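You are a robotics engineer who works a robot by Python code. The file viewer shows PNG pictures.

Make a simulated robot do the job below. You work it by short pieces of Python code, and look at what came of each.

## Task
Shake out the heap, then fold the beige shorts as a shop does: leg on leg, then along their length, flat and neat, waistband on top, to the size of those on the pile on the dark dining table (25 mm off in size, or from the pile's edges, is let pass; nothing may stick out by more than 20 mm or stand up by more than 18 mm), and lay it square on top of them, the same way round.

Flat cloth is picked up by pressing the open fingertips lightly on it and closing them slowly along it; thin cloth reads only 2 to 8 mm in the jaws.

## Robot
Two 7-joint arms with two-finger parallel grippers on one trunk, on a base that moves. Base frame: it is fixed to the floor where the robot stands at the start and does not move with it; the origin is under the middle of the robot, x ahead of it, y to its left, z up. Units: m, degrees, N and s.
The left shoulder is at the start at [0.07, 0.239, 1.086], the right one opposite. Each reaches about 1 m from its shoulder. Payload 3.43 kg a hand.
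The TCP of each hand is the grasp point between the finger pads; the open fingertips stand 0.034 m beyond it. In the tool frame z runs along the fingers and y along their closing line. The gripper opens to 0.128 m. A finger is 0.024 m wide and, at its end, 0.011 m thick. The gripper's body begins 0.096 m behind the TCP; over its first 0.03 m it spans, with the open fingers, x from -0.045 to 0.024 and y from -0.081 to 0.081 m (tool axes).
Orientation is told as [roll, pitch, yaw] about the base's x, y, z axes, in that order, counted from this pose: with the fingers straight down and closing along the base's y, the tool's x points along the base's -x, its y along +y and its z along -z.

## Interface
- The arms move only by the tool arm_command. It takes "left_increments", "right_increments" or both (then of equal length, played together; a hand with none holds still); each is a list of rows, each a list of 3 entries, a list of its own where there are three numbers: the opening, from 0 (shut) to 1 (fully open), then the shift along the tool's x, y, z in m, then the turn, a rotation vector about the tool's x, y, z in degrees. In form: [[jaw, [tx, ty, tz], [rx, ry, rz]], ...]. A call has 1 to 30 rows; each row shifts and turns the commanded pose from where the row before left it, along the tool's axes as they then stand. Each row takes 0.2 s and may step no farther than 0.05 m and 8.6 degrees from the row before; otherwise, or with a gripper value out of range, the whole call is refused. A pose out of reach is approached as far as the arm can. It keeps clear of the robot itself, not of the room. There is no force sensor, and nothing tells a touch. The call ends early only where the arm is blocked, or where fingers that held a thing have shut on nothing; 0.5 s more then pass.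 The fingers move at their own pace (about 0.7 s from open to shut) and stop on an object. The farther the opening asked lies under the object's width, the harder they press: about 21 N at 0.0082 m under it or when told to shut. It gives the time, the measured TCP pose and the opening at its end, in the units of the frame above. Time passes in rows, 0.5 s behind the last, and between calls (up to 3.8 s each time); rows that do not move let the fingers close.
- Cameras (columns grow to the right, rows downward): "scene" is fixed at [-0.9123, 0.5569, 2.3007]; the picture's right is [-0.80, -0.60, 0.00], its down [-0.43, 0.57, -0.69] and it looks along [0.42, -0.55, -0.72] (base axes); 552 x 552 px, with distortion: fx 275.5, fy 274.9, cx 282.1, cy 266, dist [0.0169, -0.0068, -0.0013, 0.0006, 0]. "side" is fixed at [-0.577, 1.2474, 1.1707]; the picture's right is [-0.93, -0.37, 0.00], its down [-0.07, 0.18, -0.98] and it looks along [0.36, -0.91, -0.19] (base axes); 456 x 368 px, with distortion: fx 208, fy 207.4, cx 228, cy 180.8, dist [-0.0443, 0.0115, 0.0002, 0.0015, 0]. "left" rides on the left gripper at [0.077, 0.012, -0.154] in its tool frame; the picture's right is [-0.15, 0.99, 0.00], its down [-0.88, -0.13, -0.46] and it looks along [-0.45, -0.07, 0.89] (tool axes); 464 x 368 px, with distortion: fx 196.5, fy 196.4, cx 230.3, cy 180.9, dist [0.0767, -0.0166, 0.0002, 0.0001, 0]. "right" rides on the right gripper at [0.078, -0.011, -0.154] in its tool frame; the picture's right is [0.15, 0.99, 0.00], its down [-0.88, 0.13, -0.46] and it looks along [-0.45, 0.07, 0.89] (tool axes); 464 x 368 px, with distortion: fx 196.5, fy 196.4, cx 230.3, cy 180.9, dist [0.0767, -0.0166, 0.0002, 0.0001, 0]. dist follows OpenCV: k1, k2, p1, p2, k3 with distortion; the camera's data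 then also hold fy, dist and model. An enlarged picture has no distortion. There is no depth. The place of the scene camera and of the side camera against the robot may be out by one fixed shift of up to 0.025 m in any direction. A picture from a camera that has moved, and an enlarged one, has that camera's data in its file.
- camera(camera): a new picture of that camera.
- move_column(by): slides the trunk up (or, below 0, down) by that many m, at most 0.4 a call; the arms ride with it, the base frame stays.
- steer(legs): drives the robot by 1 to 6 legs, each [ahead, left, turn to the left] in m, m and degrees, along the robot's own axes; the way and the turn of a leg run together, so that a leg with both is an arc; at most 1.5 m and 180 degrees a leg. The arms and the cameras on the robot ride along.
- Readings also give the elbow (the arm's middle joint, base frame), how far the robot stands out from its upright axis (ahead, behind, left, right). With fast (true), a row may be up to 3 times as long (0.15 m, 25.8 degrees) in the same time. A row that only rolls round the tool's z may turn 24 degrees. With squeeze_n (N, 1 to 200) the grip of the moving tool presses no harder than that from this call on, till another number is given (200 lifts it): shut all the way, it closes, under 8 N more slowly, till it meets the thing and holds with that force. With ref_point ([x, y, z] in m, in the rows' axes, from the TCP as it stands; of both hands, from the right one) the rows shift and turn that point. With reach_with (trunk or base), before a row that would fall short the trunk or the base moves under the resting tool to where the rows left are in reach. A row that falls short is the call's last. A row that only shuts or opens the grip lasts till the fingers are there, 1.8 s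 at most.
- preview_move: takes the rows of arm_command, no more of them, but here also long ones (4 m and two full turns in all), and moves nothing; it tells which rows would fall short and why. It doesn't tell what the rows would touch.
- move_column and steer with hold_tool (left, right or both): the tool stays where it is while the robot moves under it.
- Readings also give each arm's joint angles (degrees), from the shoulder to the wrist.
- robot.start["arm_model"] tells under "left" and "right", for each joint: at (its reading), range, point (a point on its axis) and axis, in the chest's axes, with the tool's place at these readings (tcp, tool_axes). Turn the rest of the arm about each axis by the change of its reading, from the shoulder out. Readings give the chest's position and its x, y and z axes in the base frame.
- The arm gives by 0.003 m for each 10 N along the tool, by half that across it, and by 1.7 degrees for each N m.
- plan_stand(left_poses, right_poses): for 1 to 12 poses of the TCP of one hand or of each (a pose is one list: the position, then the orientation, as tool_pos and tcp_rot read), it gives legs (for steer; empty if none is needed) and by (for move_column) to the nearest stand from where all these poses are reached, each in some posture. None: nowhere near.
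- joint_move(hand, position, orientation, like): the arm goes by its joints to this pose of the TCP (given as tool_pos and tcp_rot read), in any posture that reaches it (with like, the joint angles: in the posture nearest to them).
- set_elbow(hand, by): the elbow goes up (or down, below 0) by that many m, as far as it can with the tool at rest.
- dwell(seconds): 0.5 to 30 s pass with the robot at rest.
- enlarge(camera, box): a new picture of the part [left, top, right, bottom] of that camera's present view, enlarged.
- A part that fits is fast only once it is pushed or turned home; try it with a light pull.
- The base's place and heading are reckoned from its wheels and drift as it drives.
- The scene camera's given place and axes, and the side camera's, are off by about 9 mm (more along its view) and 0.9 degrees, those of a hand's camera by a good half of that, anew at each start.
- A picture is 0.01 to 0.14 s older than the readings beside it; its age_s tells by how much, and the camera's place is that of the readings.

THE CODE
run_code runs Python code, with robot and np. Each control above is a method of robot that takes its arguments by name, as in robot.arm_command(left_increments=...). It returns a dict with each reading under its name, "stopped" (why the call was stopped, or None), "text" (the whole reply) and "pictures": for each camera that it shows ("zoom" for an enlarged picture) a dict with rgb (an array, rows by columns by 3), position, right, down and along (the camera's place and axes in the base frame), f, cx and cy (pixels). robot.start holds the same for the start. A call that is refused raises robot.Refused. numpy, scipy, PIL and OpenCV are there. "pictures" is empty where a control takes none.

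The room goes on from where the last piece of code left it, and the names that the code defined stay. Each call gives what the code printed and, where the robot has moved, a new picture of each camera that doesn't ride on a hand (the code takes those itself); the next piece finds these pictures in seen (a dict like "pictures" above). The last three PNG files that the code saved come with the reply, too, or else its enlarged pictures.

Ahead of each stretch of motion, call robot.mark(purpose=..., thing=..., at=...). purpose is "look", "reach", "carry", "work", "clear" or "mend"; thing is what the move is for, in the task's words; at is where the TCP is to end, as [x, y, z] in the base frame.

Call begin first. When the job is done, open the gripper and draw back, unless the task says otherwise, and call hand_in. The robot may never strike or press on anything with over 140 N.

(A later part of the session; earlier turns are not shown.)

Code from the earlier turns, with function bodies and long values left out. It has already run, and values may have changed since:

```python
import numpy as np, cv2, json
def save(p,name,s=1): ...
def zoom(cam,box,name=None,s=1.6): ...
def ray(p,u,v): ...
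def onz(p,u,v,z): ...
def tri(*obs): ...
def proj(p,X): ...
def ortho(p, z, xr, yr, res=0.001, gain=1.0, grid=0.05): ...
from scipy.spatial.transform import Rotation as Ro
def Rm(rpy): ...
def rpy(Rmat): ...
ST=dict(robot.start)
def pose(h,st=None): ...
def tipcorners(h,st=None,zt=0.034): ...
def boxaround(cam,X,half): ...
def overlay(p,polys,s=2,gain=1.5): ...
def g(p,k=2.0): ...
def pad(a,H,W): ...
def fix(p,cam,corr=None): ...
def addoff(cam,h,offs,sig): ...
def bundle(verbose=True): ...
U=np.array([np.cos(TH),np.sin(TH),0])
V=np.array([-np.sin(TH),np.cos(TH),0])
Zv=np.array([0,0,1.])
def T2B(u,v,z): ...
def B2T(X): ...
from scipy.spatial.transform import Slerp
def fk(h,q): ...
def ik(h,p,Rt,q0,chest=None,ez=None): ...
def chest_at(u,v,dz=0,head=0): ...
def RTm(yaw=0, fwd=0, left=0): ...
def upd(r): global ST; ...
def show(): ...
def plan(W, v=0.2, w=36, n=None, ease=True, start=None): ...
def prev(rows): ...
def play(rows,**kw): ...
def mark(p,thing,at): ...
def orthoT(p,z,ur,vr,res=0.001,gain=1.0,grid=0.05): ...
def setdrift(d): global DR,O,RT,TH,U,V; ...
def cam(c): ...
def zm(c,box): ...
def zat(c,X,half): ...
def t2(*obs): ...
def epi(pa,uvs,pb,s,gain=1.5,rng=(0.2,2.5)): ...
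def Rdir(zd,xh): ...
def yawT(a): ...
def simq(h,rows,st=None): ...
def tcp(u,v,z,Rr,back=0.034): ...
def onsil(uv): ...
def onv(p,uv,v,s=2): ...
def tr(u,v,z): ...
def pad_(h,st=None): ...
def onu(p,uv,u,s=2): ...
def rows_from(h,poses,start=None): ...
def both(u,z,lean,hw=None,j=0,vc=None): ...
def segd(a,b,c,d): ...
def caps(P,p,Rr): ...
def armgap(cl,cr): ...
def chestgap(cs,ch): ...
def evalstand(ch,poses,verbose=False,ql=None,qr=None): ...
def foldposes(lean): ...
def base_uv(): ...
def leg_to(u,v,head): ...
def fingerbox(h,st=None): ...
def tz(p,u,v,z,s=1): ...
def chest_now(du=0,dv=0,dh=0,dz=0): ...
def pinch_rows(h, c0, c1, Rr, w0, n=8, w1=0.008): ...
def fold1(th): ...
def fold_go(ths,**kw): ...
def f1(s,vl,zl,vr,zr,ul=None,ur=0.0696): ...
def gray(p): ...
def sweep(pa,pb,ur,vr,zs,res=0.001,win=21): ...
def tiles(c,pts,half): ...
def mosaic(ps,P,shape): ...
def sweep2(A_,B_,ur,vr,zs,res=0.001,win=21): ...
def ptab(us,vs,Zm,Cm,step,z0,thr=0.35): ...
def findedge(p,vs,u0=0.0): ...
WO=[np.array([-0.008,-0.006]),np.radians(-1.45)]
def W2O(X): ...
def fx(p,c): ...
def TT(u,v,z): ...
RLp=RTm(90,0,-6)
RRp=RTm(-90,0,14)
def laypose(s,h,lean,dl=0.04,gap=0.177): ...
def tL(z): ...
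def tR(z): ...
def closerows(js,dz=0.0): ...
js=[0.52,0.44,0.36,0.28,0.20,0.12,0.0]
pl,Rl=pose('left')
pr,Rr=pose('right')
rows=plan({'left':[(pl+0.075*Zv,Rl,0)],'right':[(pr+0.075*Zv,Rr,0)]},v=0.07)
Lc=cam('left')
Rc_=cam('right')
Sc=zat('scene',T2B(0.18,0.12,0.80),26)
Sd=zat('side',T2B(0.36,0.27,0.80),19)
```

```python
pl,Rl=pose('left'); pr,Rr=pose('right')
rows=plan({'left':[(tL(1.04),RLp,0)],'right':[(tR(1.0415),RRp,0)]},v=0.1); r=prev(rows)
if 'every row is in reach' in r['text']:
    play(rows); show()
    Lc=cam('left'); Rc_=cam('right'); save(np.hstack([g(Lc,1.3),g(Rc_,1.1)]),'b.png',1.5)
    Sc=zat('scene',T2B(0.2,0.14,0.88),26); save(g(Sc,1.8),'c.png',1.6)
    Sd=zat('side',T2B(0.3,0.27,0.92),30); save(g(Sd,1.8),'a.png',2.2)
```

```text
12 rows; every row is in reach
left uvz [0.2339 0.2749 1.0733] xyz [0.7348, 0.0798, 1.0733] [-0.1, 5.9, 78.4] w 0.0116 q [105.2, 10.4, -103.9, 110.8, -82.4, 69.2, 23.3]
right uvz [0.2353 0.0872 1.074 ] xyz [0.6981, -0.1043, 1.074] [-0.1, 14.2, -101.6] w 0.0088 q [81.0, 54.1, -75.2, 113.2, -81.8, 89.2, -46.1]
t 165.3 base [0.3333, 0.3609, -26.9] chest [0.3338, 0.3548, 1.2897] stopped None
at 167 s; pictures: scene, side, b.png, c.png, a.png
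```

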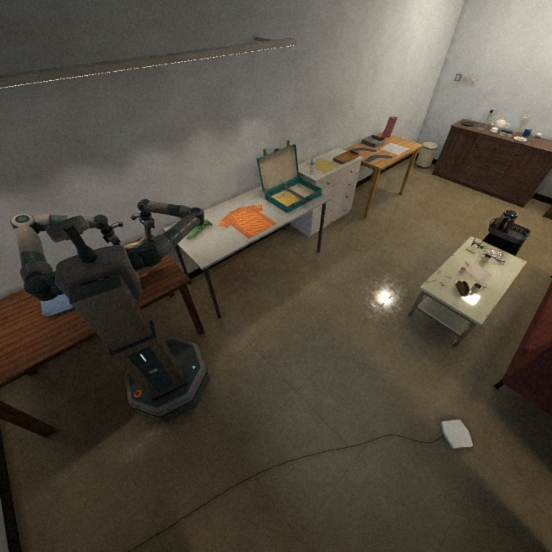

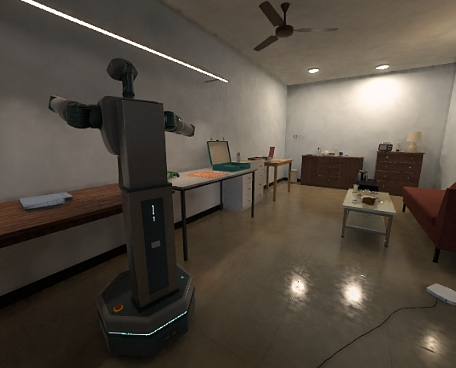

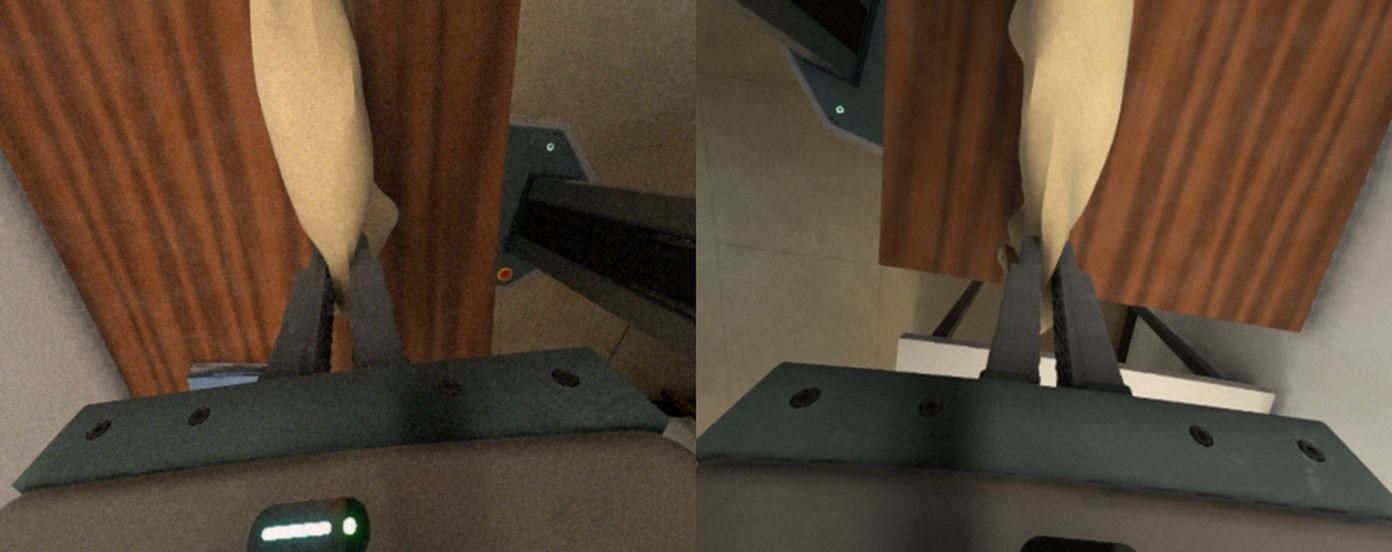

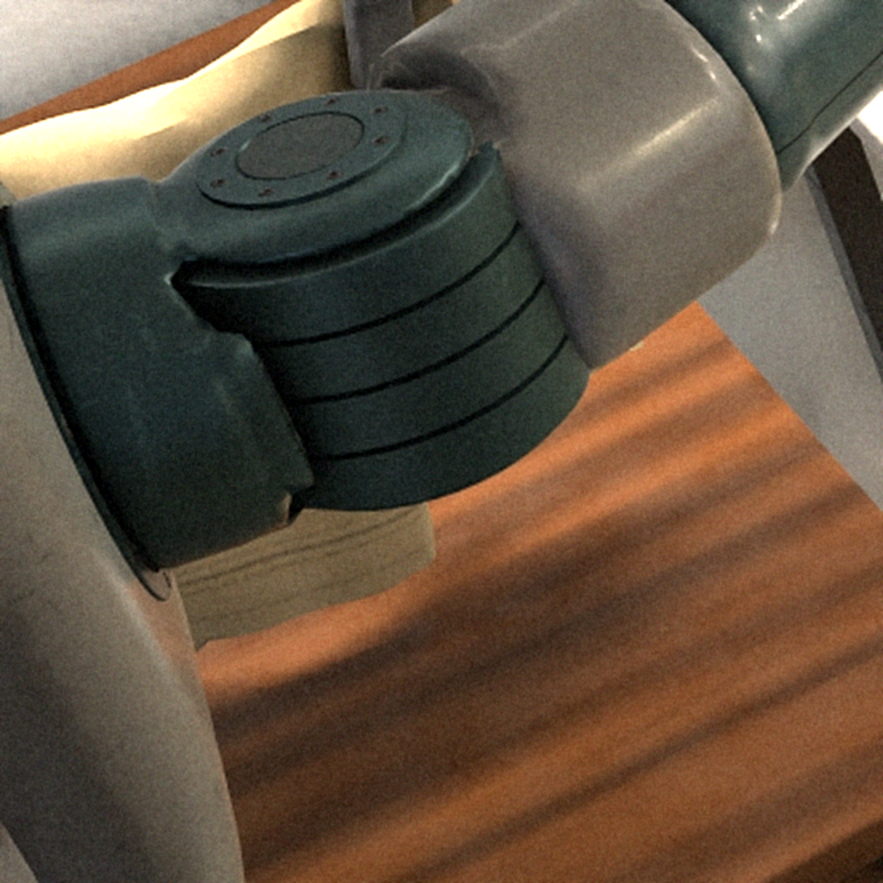

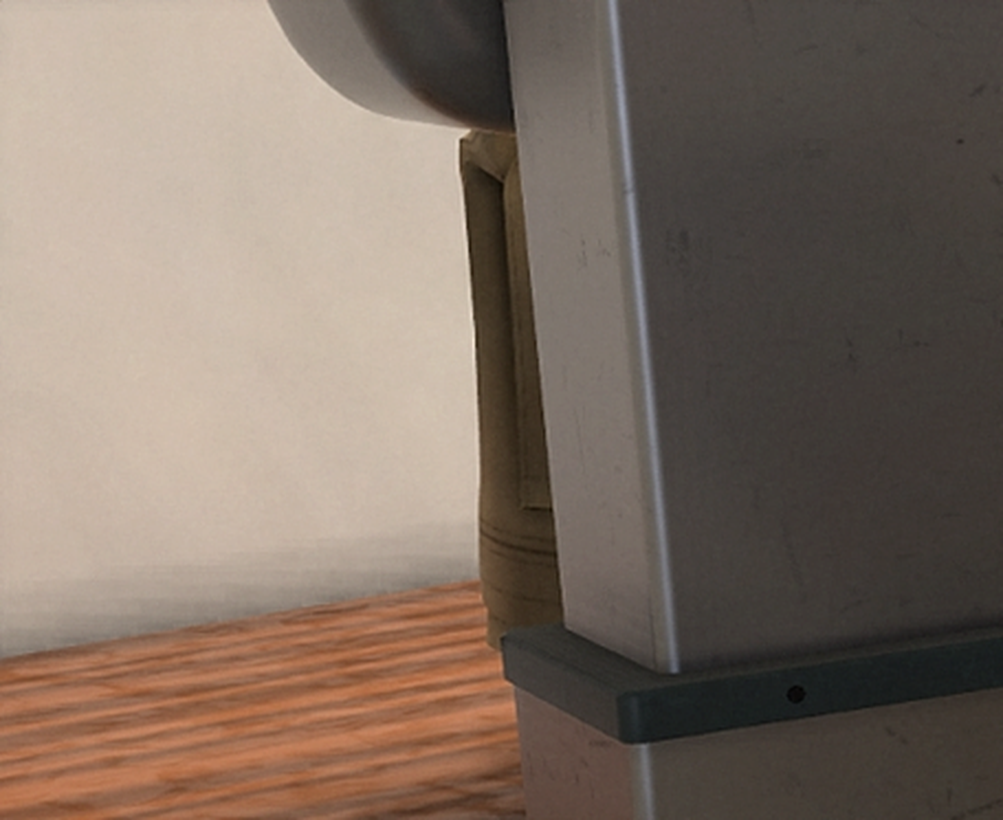

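```python
SC=(-0.125,0.88,-12)
def to_now(pR,stand):
    u,v,h=base_uv(); Y=yawT(h-stand[2]); a=T2B(stand[0],stand[1],0); b=T2B(u,v,0)
    return Y@(pR[0]-a)+b, Y@pR[1]
tgt=[to_now(p,SC) for p in laypose(0.30,0.275,20)]
def rigid_path(t0,t1,ss):
    # both fingertips keep their distance: the pair turns about its middle
    tips0=[p+0.034*R_[:,2] for p,R_ in t0]; tips1=[p+0.034*R_[:,2] for p,R_ in t1]
    m0,m1=np.mean(tips0,0),np.mean(tips1,0); Q=Ro.from_matrix(t1[0][1]@t0[0][1].T); W={'left':[],'right':[]}
    d0=tips0[0]-tips0[1]; d1=tips1[0]-tips1[1]; a0=np.arctan2(d0[1],d0[0]); a1=a0+(np.arctan2(d1[1],d1[0])-a0+np.pi)%(2*np.pi)-np.pi
    for s in ss:
        a=a0+(a1-a0)*s; Ln=np.linalg.norm(d0)*(1-s)+np.linalg.norm(d1)*s; d=np.array([np.cos(a),np.sin(a),0])*Ln; m=m0+(m1-m0)*s
        for i,(h,sg) in enumerate((('left',1),('right',-1))):
            Y0=yawT(np.degrees(a-a0)); Y1=yawT(np.degrees(a-a1))
            Rs=Slerp([0,1],Ro.from_matrix([Y0@t0[i][1],Y1@t1[i][1]]))(s).as_matrix()
            W[h].append((m+sg*d/2-0.034*Rs[:,2],Rs,0))
    return W
W=rigid_path([pose('left'),pose('right')],tgt,np.linspace(0,1,7)[1:])
print([B2T(p).round(3) for p,_ in tgt])
rows=plan(W,v=0.12,w=26); r=prev(rows)
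for h in rows:
    for o in simq(h,rows[h])[::-6][::-1]: print(h,o)
```

```text
[array([0.434, 0.089, 1.09 ]), array([0.248, 0.124, 1.089])]
21 rows; every row is in reach
left (array([ 103.9,   10.4, -103.5,  105.1,  -82.5,   70.2,    5.3]), 0.0, 0.0, array([0.32, 0.61, 1.39]))
left (array([ 100.4,    8.1, -100.8,   89.8,  -82.7,   70.7,  -37.4]), 0.0, 0.0, array([0.33, 0.59, 1.36]))
left (array([ 95.1,   1.5, -95.1,  67.7, -79. ,  72. , -83.8]), 0.0, 0.0, array([0.32, 0.54, 1.33]))
left (array([  91.3,  -16.2,  -87.8,   25.3,  -72.6,   81.8, -136.3]), 0.0, 0.0, array([0.26, 0.43, 1.3 ]))
right (array([ 80.5,  57.4, -74.9, 117.6, -85.6,  85.7, -33.4]), 0.0, 0.0, array([-0.06, -0.19,  1.25]))
right (array([ 80.7,  59.9, -75. , 129.6, -99.1,  85.4,   5.4]), 0.0, 0.0, array([-0.07, -0.19,  1.26]))
right (array([  82.7,   50.1,  -77.5,  134.2, -108.8,  100.2,   46.7]), 0.0, 0.0, array([-0.01, -0.16,  1.26]))
right (array([  87.8,   36.3,  -84.7,  124.8, -106.4,  112. ,   77.6]), 0.0, 0.0, array([ 0.08, -0.1 ,  1.28]))
at 168 s; pictures: scene, side
```

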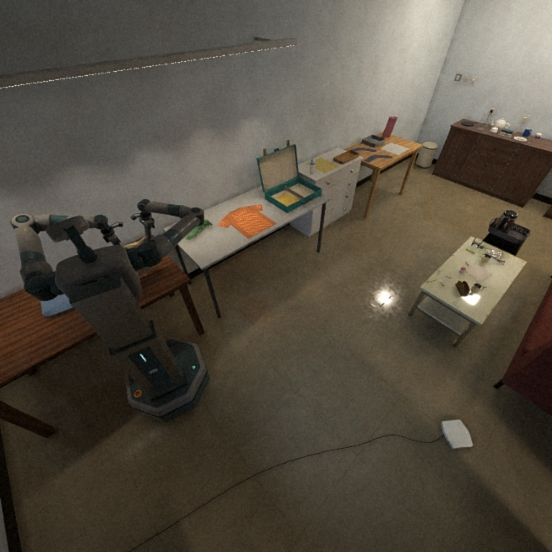

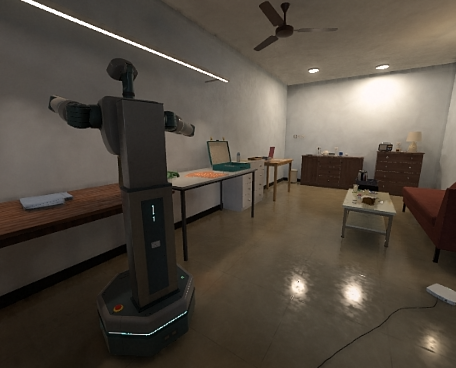

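```python
tgt=[to_now(p,SC) for p in laypose(0.28,0.275,24)]
W=rigid_path([pose('left'),pose('right')],tgt,np.linspace(0,1,7)[1:])
rows=plan(W,v=0.12,w=26); r=prev(rows)
if 'every row is in reach' in r['text']:
    mark('carry','beige shorts',laypose(0.045,0.012,35)[1][0]); play(rows); show()
    Sd=zat('side',T2B(0.35,0.1,0.93),30); save(g(Sd,2.0),'a.png',2.2)
    Sc=zat('scene',T2B(0.33,0.1,0.92),26); save(g(Sc,1.8),'c.png',1.6)
    Lc=cam('left'); Rc_=cam('right'); save(np.hstack([g(Lc,1.3),g(Rc_,1.1)]),'b.png',1.5)
    print(leg_to(*SC))
```

```text
21 rows; every row is in reach
left uvz [0.4381 0.1101 1.0903] xyz [0.9013, -0.123, 1.0903] [-24.1, 5.0, -24.8] w 0.0112 q [90.9, -6.6, -87.9, 42.5, -72.0, 76.2, -130.0]
right uvz [0.2525 0.1453 1.0882] xyz [0.7267, -0.0509, 1.0882] [25.3, 12.8, 163.7] w 0.0082 q [102.8, 30.0, -104.0, 124.3, -100.4, 101.4, 85.0]
t 172.3 base [0.3333, 0.3609, -26.9] chest [0.3346, 0.3549, 1.29] stopped None
[-0.007996520827847143, 0.42119720571229974, 3.1999999999999993]
at 173 s; pictures: scene, side, a.png, c.png, b.png
```

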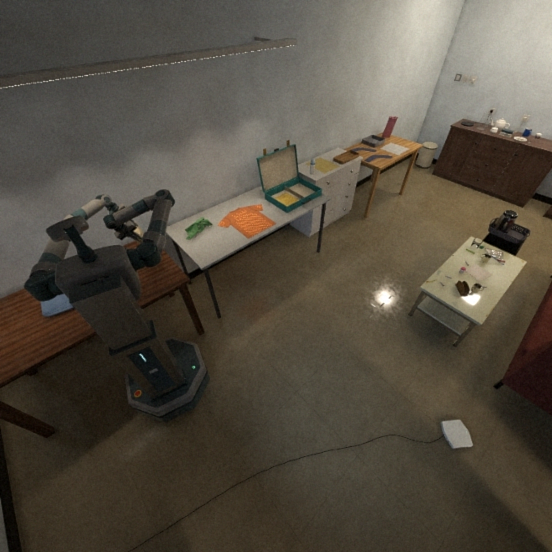

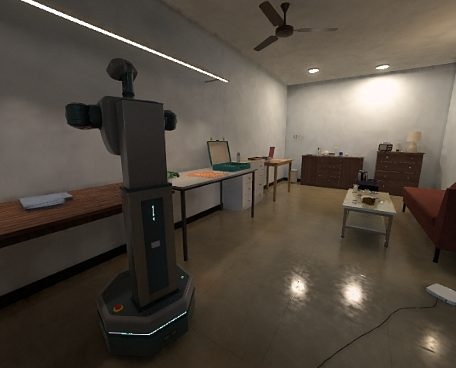

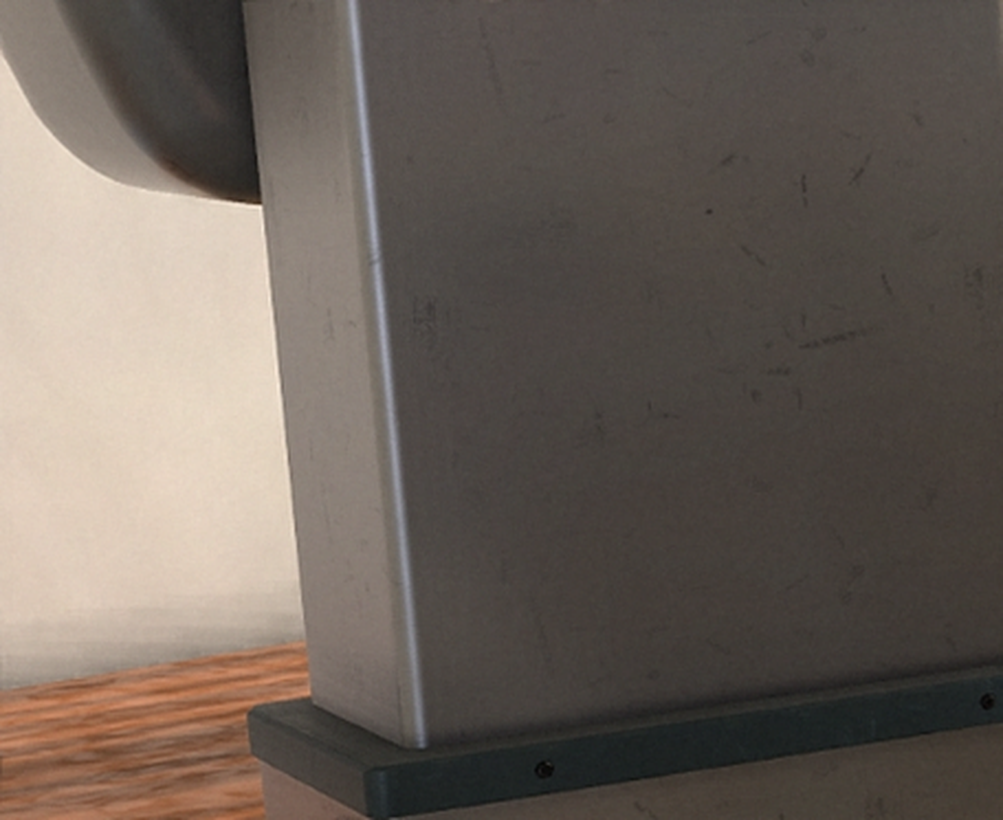

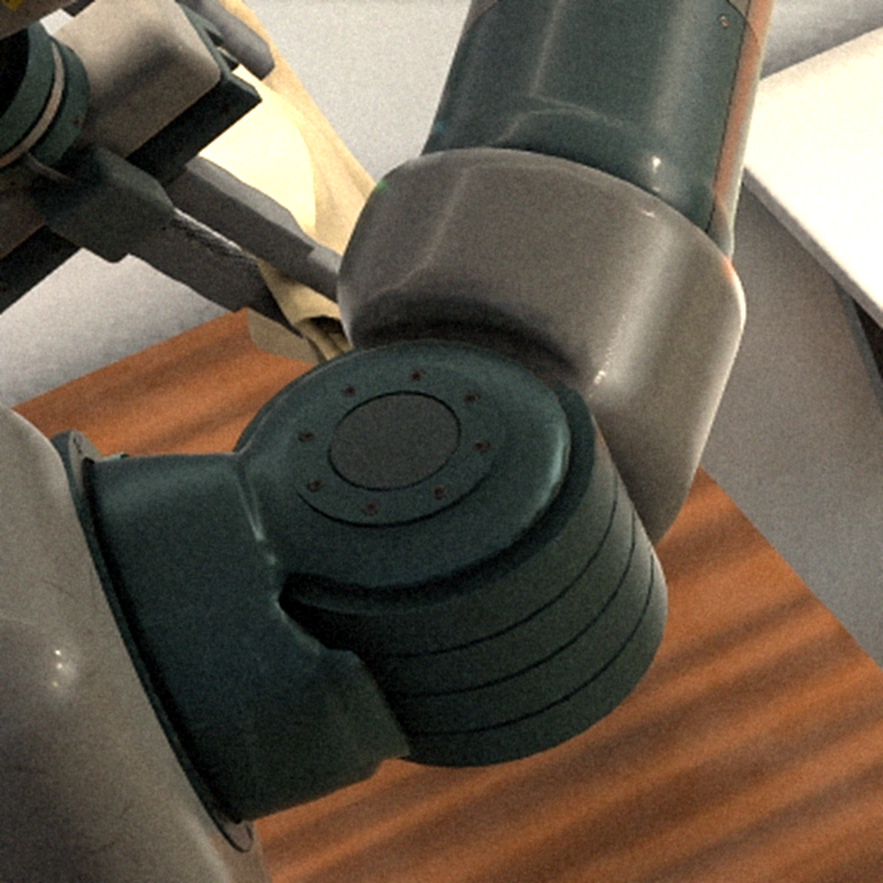

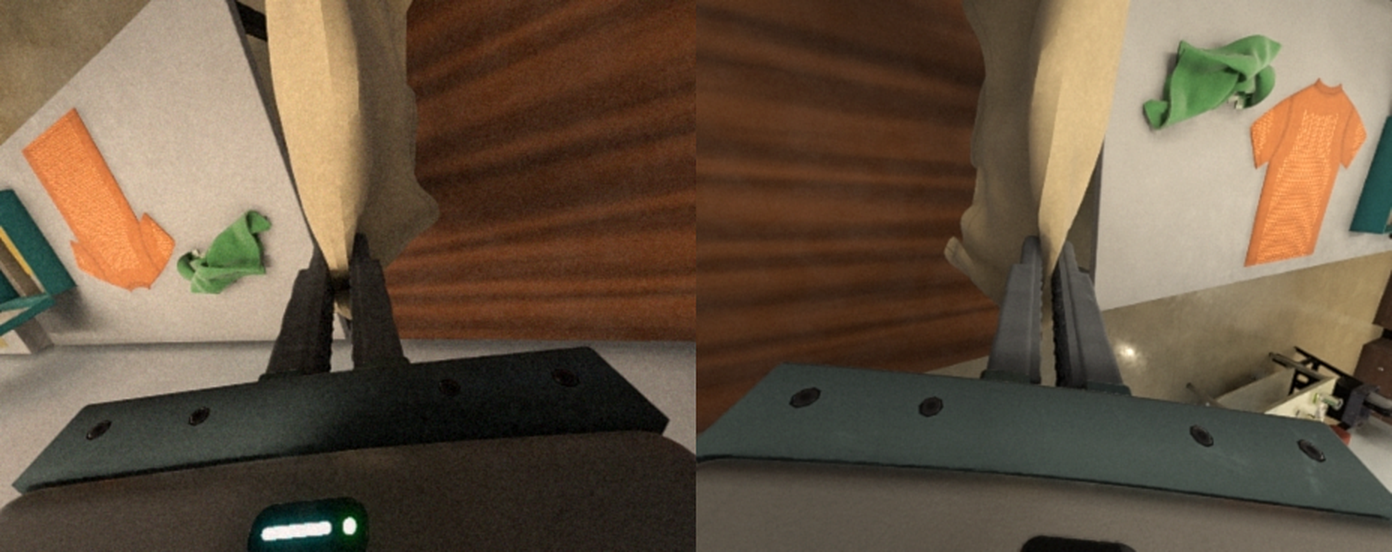

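```python
upd(robot.steer(legs=[leg_to(*SC)])); show(); print(base_uv())
Lc=cam('left'); Rc_=cam('right'); save(np.hstack([g(Lc,1.8),g(Rc_,1.3)]),'b.png',1.5)
Sd=zat('side',T2B(0.45,0.6,0.9),45); save(g(Sd,2.0),'a.png',2.0)
Sc=zat('scene',T2B(0.45,0.62,0.88),40); save(g(Sc,1.8),'c.png',1.6)
```

```text
left uvz [0.547  0.5618 1.0905] xyz [1.0996, 0.2972, 1.0905] [-24.1, 5.0, -21.7] w 0.0112 q [90.9, -6.5, -87.9, 42.8, -72.0, 76.1, -129.8]
right uvz [0.3604 0.5875 1.0884] xyz [0.922, 0.3602, 1.0884] [25.1, 12.7, 166.4] w 0.0082 q [102.8, 29.9, -103.9, 124.0, -100.2, 101.4, 85.2]
t 176.5 base [0.5026, 0.75, -23.6] chest [0.5082, 0.7439, 1.29] stopped None
(np.float64(-0.12937914761930422), np.float64(0.8841333588103676), np.float64(-11.900000000000002))
at 178 s; pictures: scene, side, b.png, a.png, c.png
```

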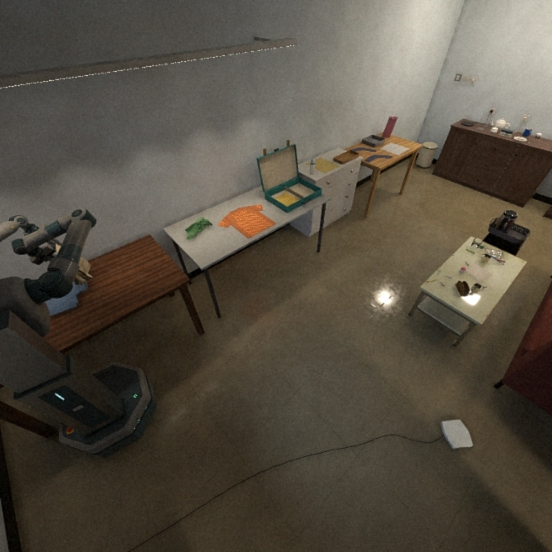

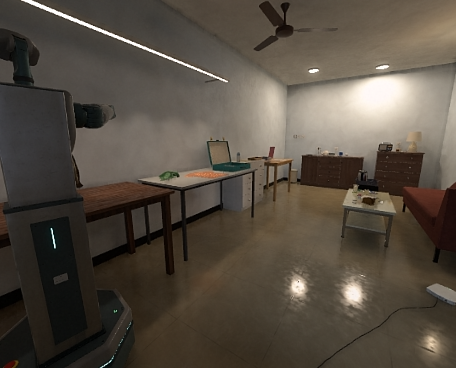

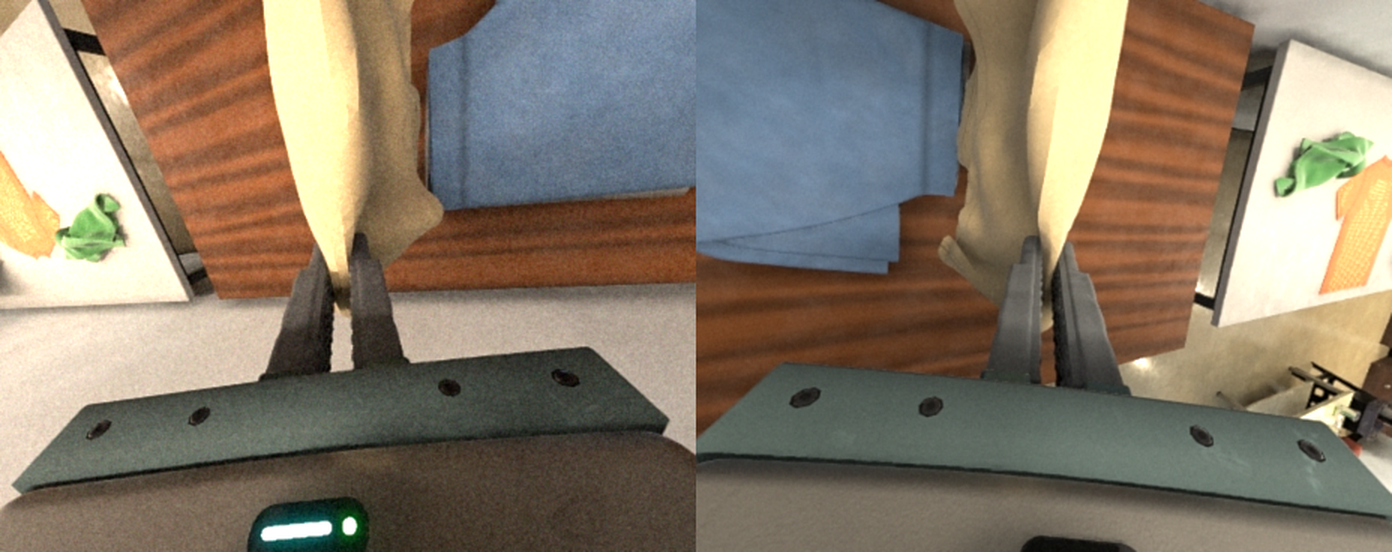

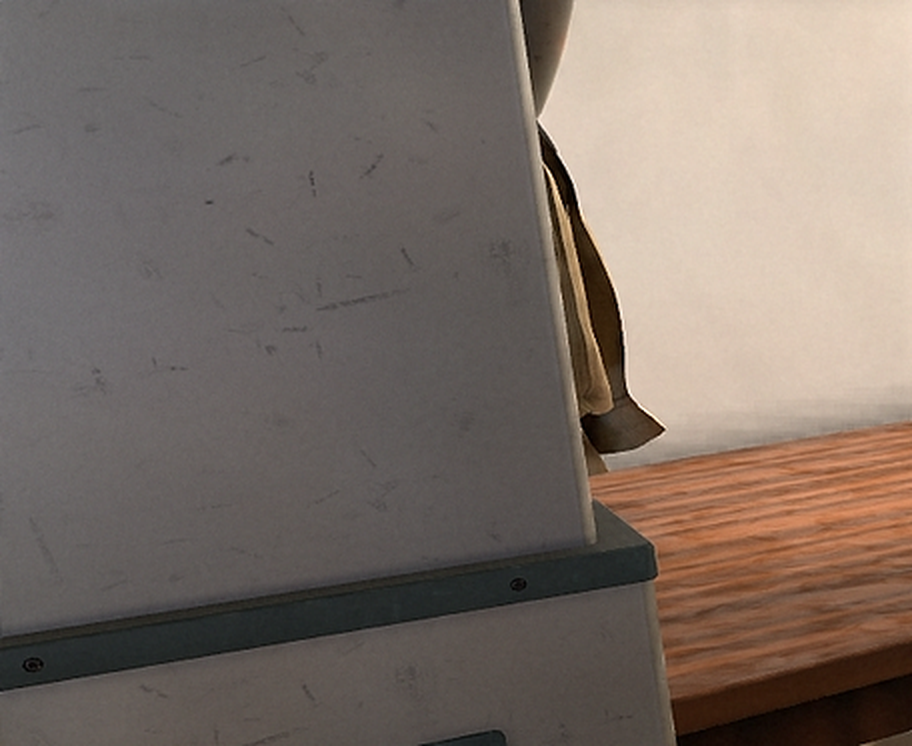

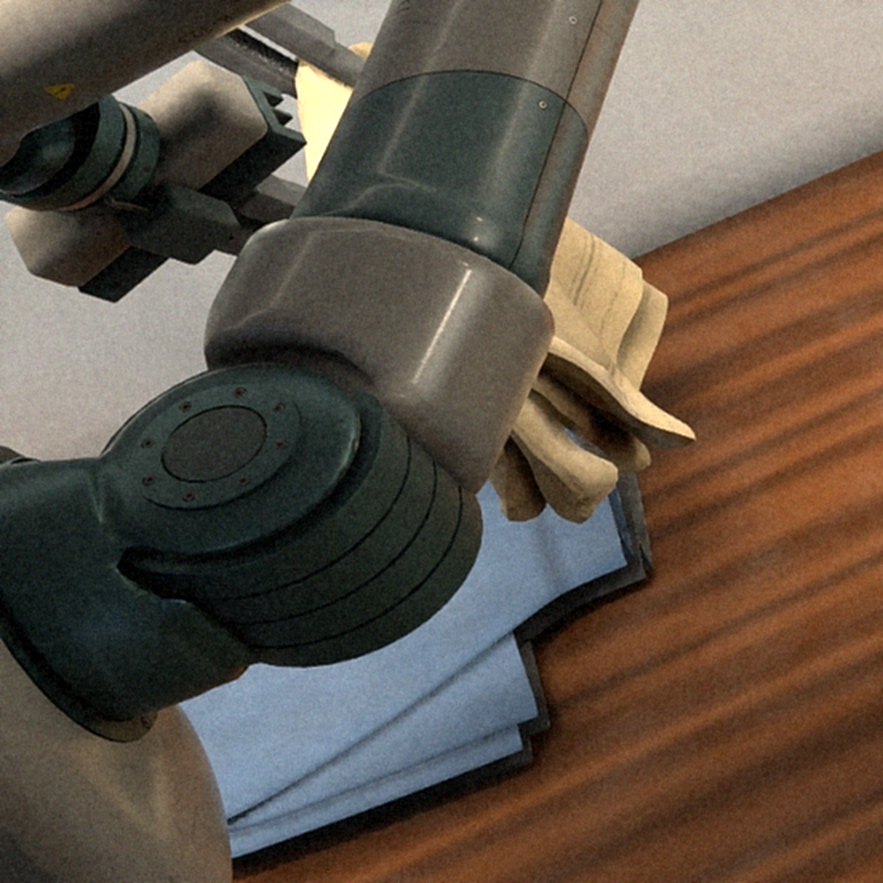

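```python
a=orthoT(Lc,0.783,(0.25,0.68),(0.48,0.92),0.0006,2.0,0.05); b=orthoT(Rc_,0.783,(0.25,0.68),(0.48,0.92),0.0006,1.4,0.05)
save(np.hstack([a,b]),'a.png')
ZL2=zm('left',[265,0,464,160]); ZR2=zm('right',[0,10,230,195])
save(g(ZL2,2.0),'b.png',2); save(g(ZR2,1.4),'c.png',2)
print([B2T(TT(u,v,0.783)).round(3) for u,v in[(0.384,0.594),(0.577,0.574),(0.606,0.84),(0.331,0.869)]])
```

```text
[array([0.391, 0.578, 0.783]), array([0.583, 0.553, 0.783]), array([0.619, 0.818, 0.783]), array([0.345, 0.854, 0.783])]
at 180 s; pictures: a.png, b.png, c.png
```

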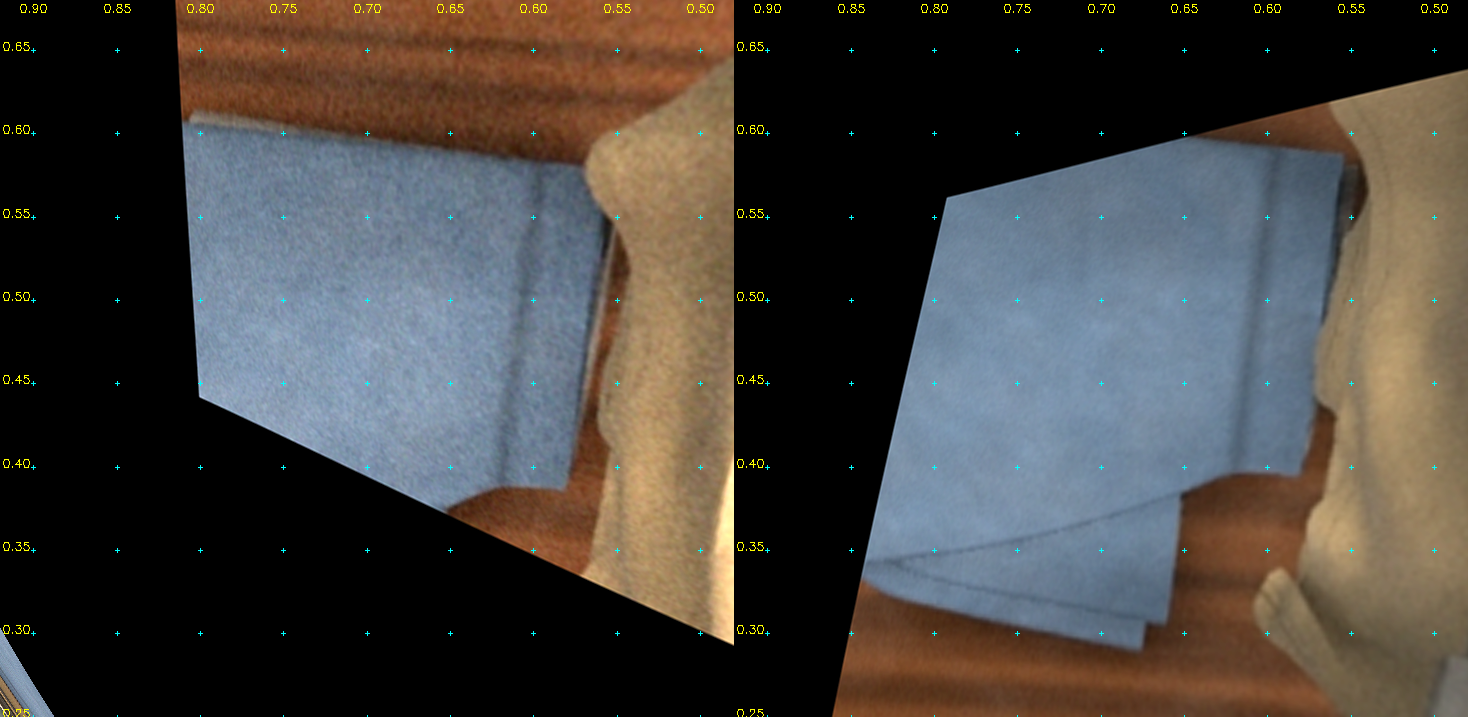

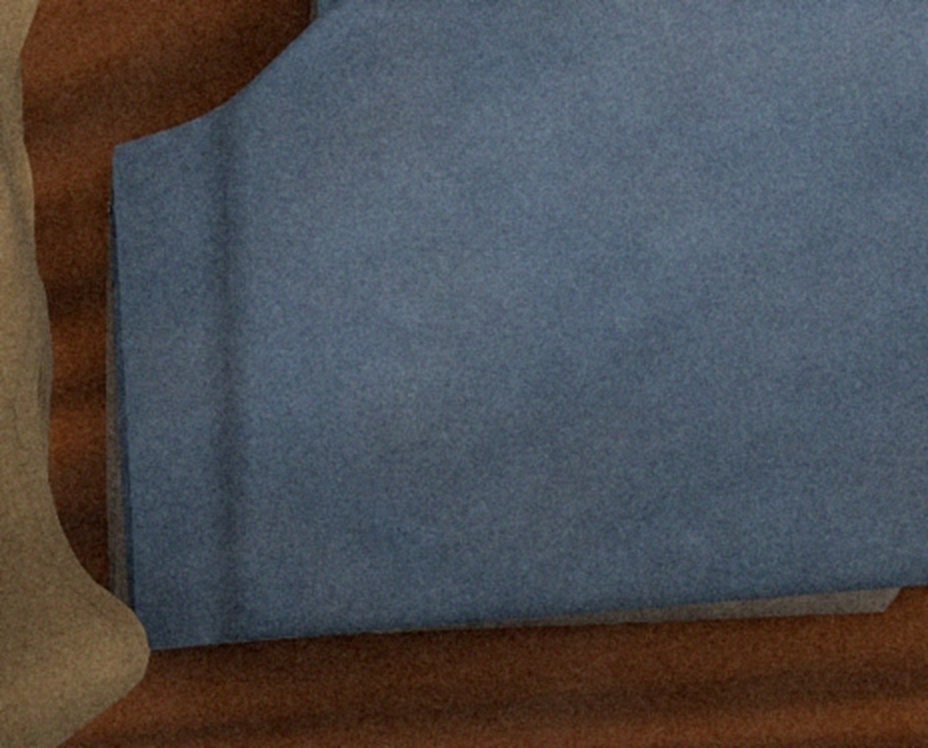

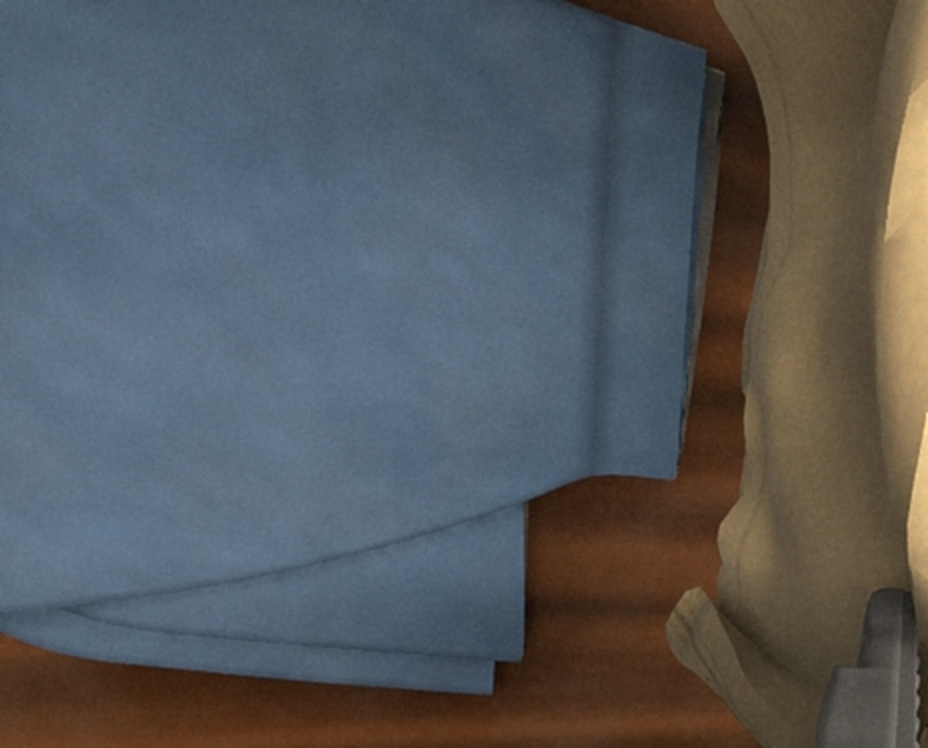

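```python
WO[0]=WO[0]+np.array([0.0,0.002])
PF1=T2B(0.615,0.821,0.783); PF0=T2B(0.341,0.855,0.783); Fd=(PF1-PF0)/np.linalg.norm(PF1-PF0); Nd=np.cross(Zv,Fd); ang=np.degrees(np.arctan2(Fd@V,Fd@U))-90
def PL(X): X=np.array(X)-PF1; return np.array([-X@Fd,-X@Nd,X@Zv]).T.round(4)   # d from far edge, s from fold, h above pile
Sd=zm('side',[62,140,100,200]); Sc=zm('scene',[62,255,98,291])
save(g(Sd,2.6),'a.png',2); save(g(Sc,1.6),'b.png',1.7)
for h in('left','right'): p,R_=pose(h); print(h,PL(p+0.034*R_[:,2]))
print(Sd['rgb'].shape)
```

```text
left [0.0389 0.2793 0.2766]
right [0.2159 0.2769 0.2754]
(373, 456, 3)
at 180 s; pictures: a.png, b.png
```

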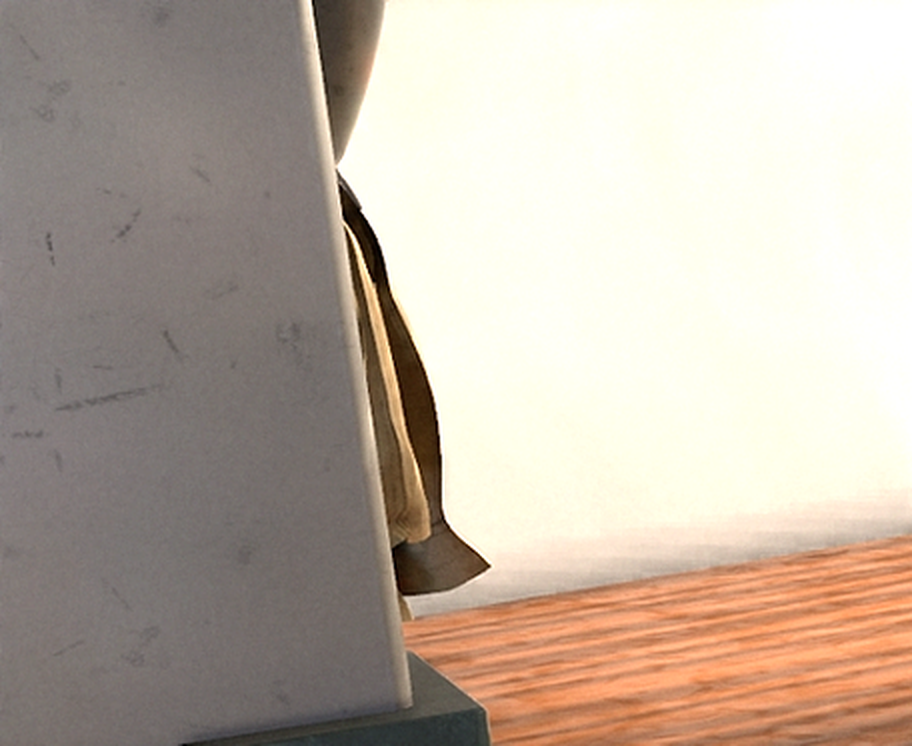

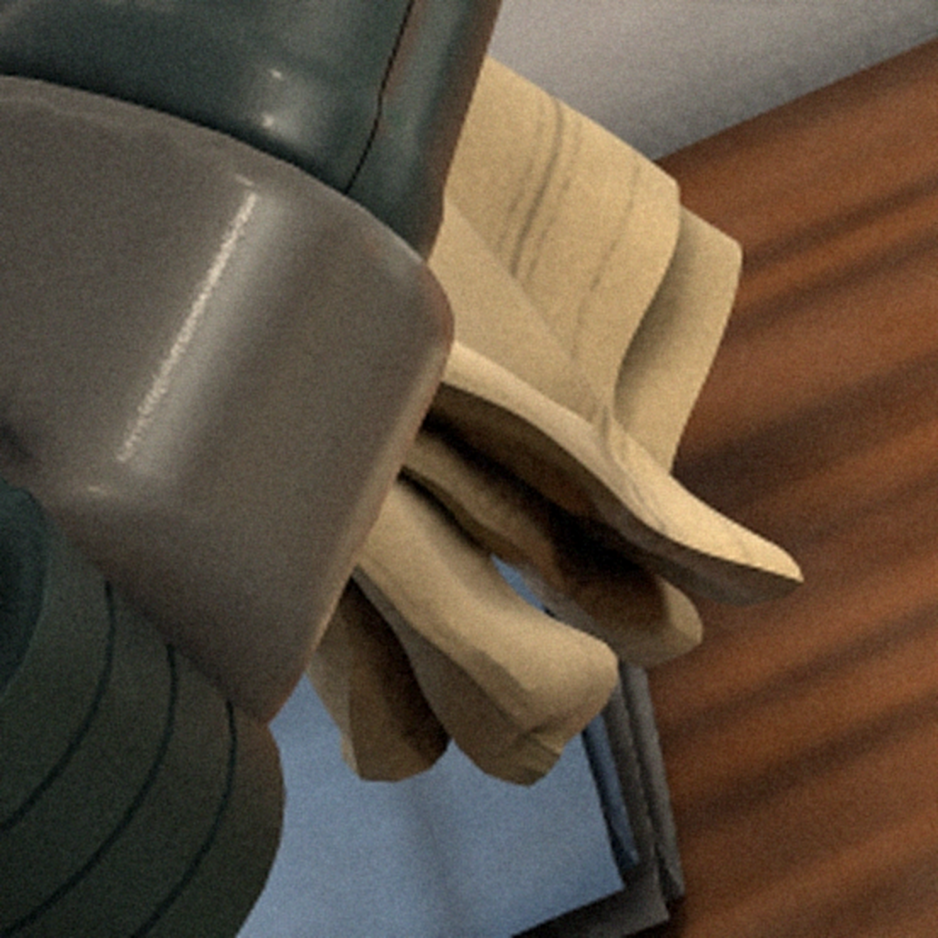

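```python
import inspect
print(pose('left'),pose('right'))
print(PF1,Fd,Nd,ang)
L=cam('left');Rr=cam('right');Sc=cam('scene')
save(g(L,1.5),'a.png',2);save(g(Rr,1.5),'b.png',2);save(g(Sc,1.5),'c.png',2)
```

```text
(array([1.0996, 0.2972, 1.0905]), array([[-0.92559694,  0.30445119, -0.22489948],
       [ 0.36833976,  0.86130264, -0.34997654],
       [ 0.08715574, -0.40677664, -0.90936057]])) (array([0.922 , 0.3602, 1.0884]), array([[ 0.94818153, -0.30358112,  0.09375655],
       [-0.22938925, -0.85824852, -0.45911877],
       [ 0.2198462 ,  0.41382119, -0.88341365]]))
[1.2187104  0.53722774 0.783     ] [ 0.946798   -0.32182845  0.        ] [ 0.32182845  0.946798   -0.        ] -97.07353767496137
at 180 s; pictures: a.png, b.png, c.png
```

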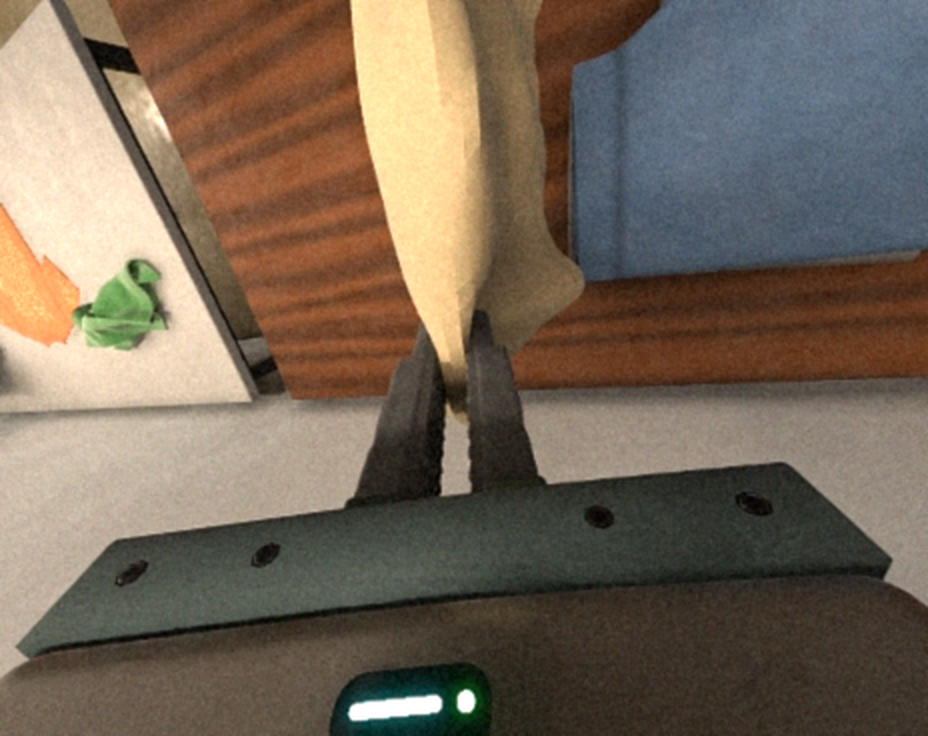

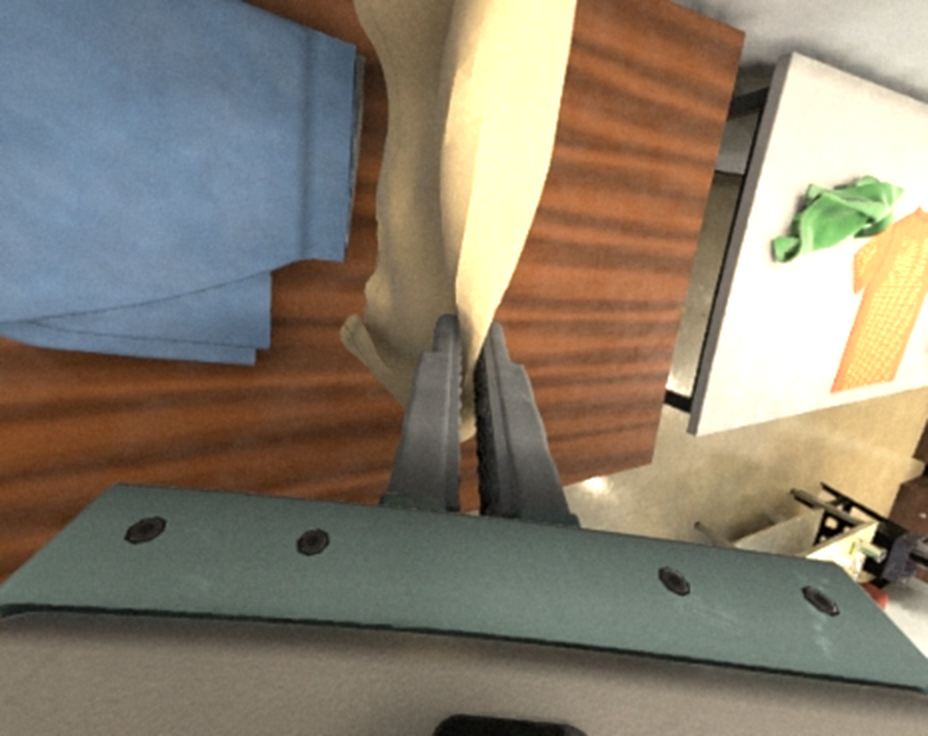

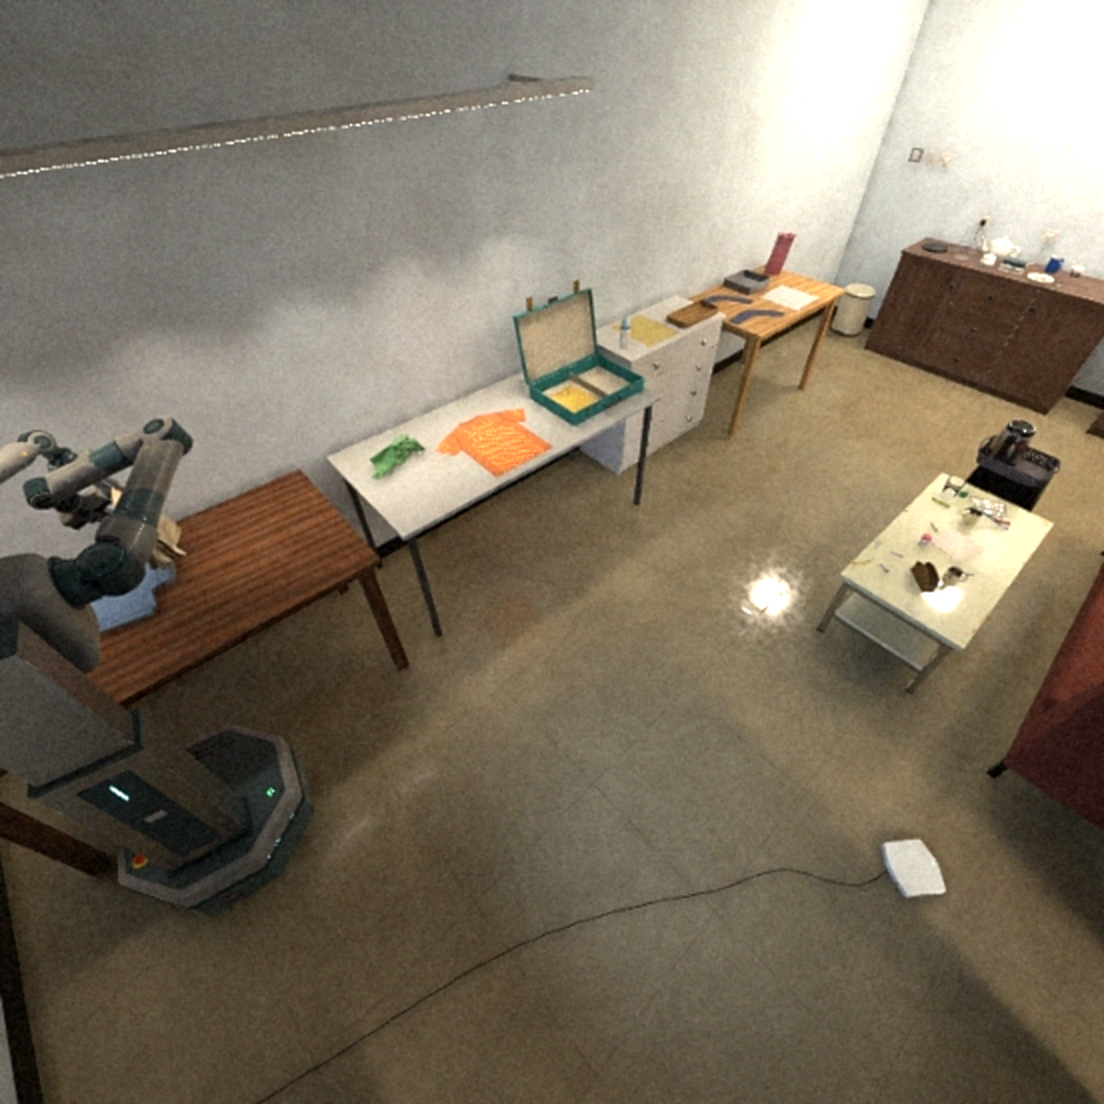

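```python
for z in (0.783,0.792):
    print(z,'L waist far',PL(onz(L,584/2,280/2,z)),'waist near',PL(onz(L,573/2,67/2,z)),'far edge',PL(onz(L,920/2,250/2,z)))
    print(z,'R waist far',PL(onz(Rr,356/2,45/2,z)),'waist near',PL(onz(Rr,343/2,260/2,z)),'far edge',PL(onz(Rr,245/2,2/2,z)),'leg',PL(onz(Rr,255/2,364/2,z)))
X,e=tri((L,584/2,280/2),(Rr,356/2,45/2));print(PL(X),e)
X,e=tri((L,573/2,67/2),(Rr,343/2,260/2));print(PL(X),e)
X,e=tri((L,583/2,275/2),(Rr,356/2,45/2))
a=orthoT(L,0.783,(0.2,0.75),(0.35,0.95),0.001,1.5);b=orthoT(Rr,0.783,(0.2,0.75),(0.35,0.95),0.001,1.5)
save(np.hstack([a,b]),'a.png',1)
hang=np.array([PF1-0.13*Fd-0.28*Nd+0.12*Zv])
Sc=zat('scene',hang,45);Sd=zat('side',hang,40)
save(g(Sc,2.2),'b.png',1.7);save(g(Sd,2.2),'c.png',2)
```

```text
0.783 L waist far [0.0039 0.2615 0.    ] waist near [0.1959 0.2654 0.    ] far edge [0.005  0.0146 0.    ]
0.783 R waist far [-0.0061  0.2689  0.    ] waist near [0.1882 0.2658 0.    ] far edge [-0.0047  0.1795  0.    ] leg [0.3048 0.1849 0.    ]
0.792 L waist far [0.0058 0.2601 0.009 ] waist near [0.194  0.2639 0.009 ] far edge [0.0069 0.0181 0.009 ]
0.792 R waist far [-0.0024  0.2672  0.009 ] waist near [0.1881 0.2642 0.009 ] far edge [-0.001   0.1796  0.009 ] leg [0.3023 0.1849 0.009 ]
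[0.0149 0.2564 0.0511] [0.003, 0.003]
[0.1876 0.259  0.0382] [0.0, 0.0]
at 180 s; pictures: a.png, b.png, c.png
```

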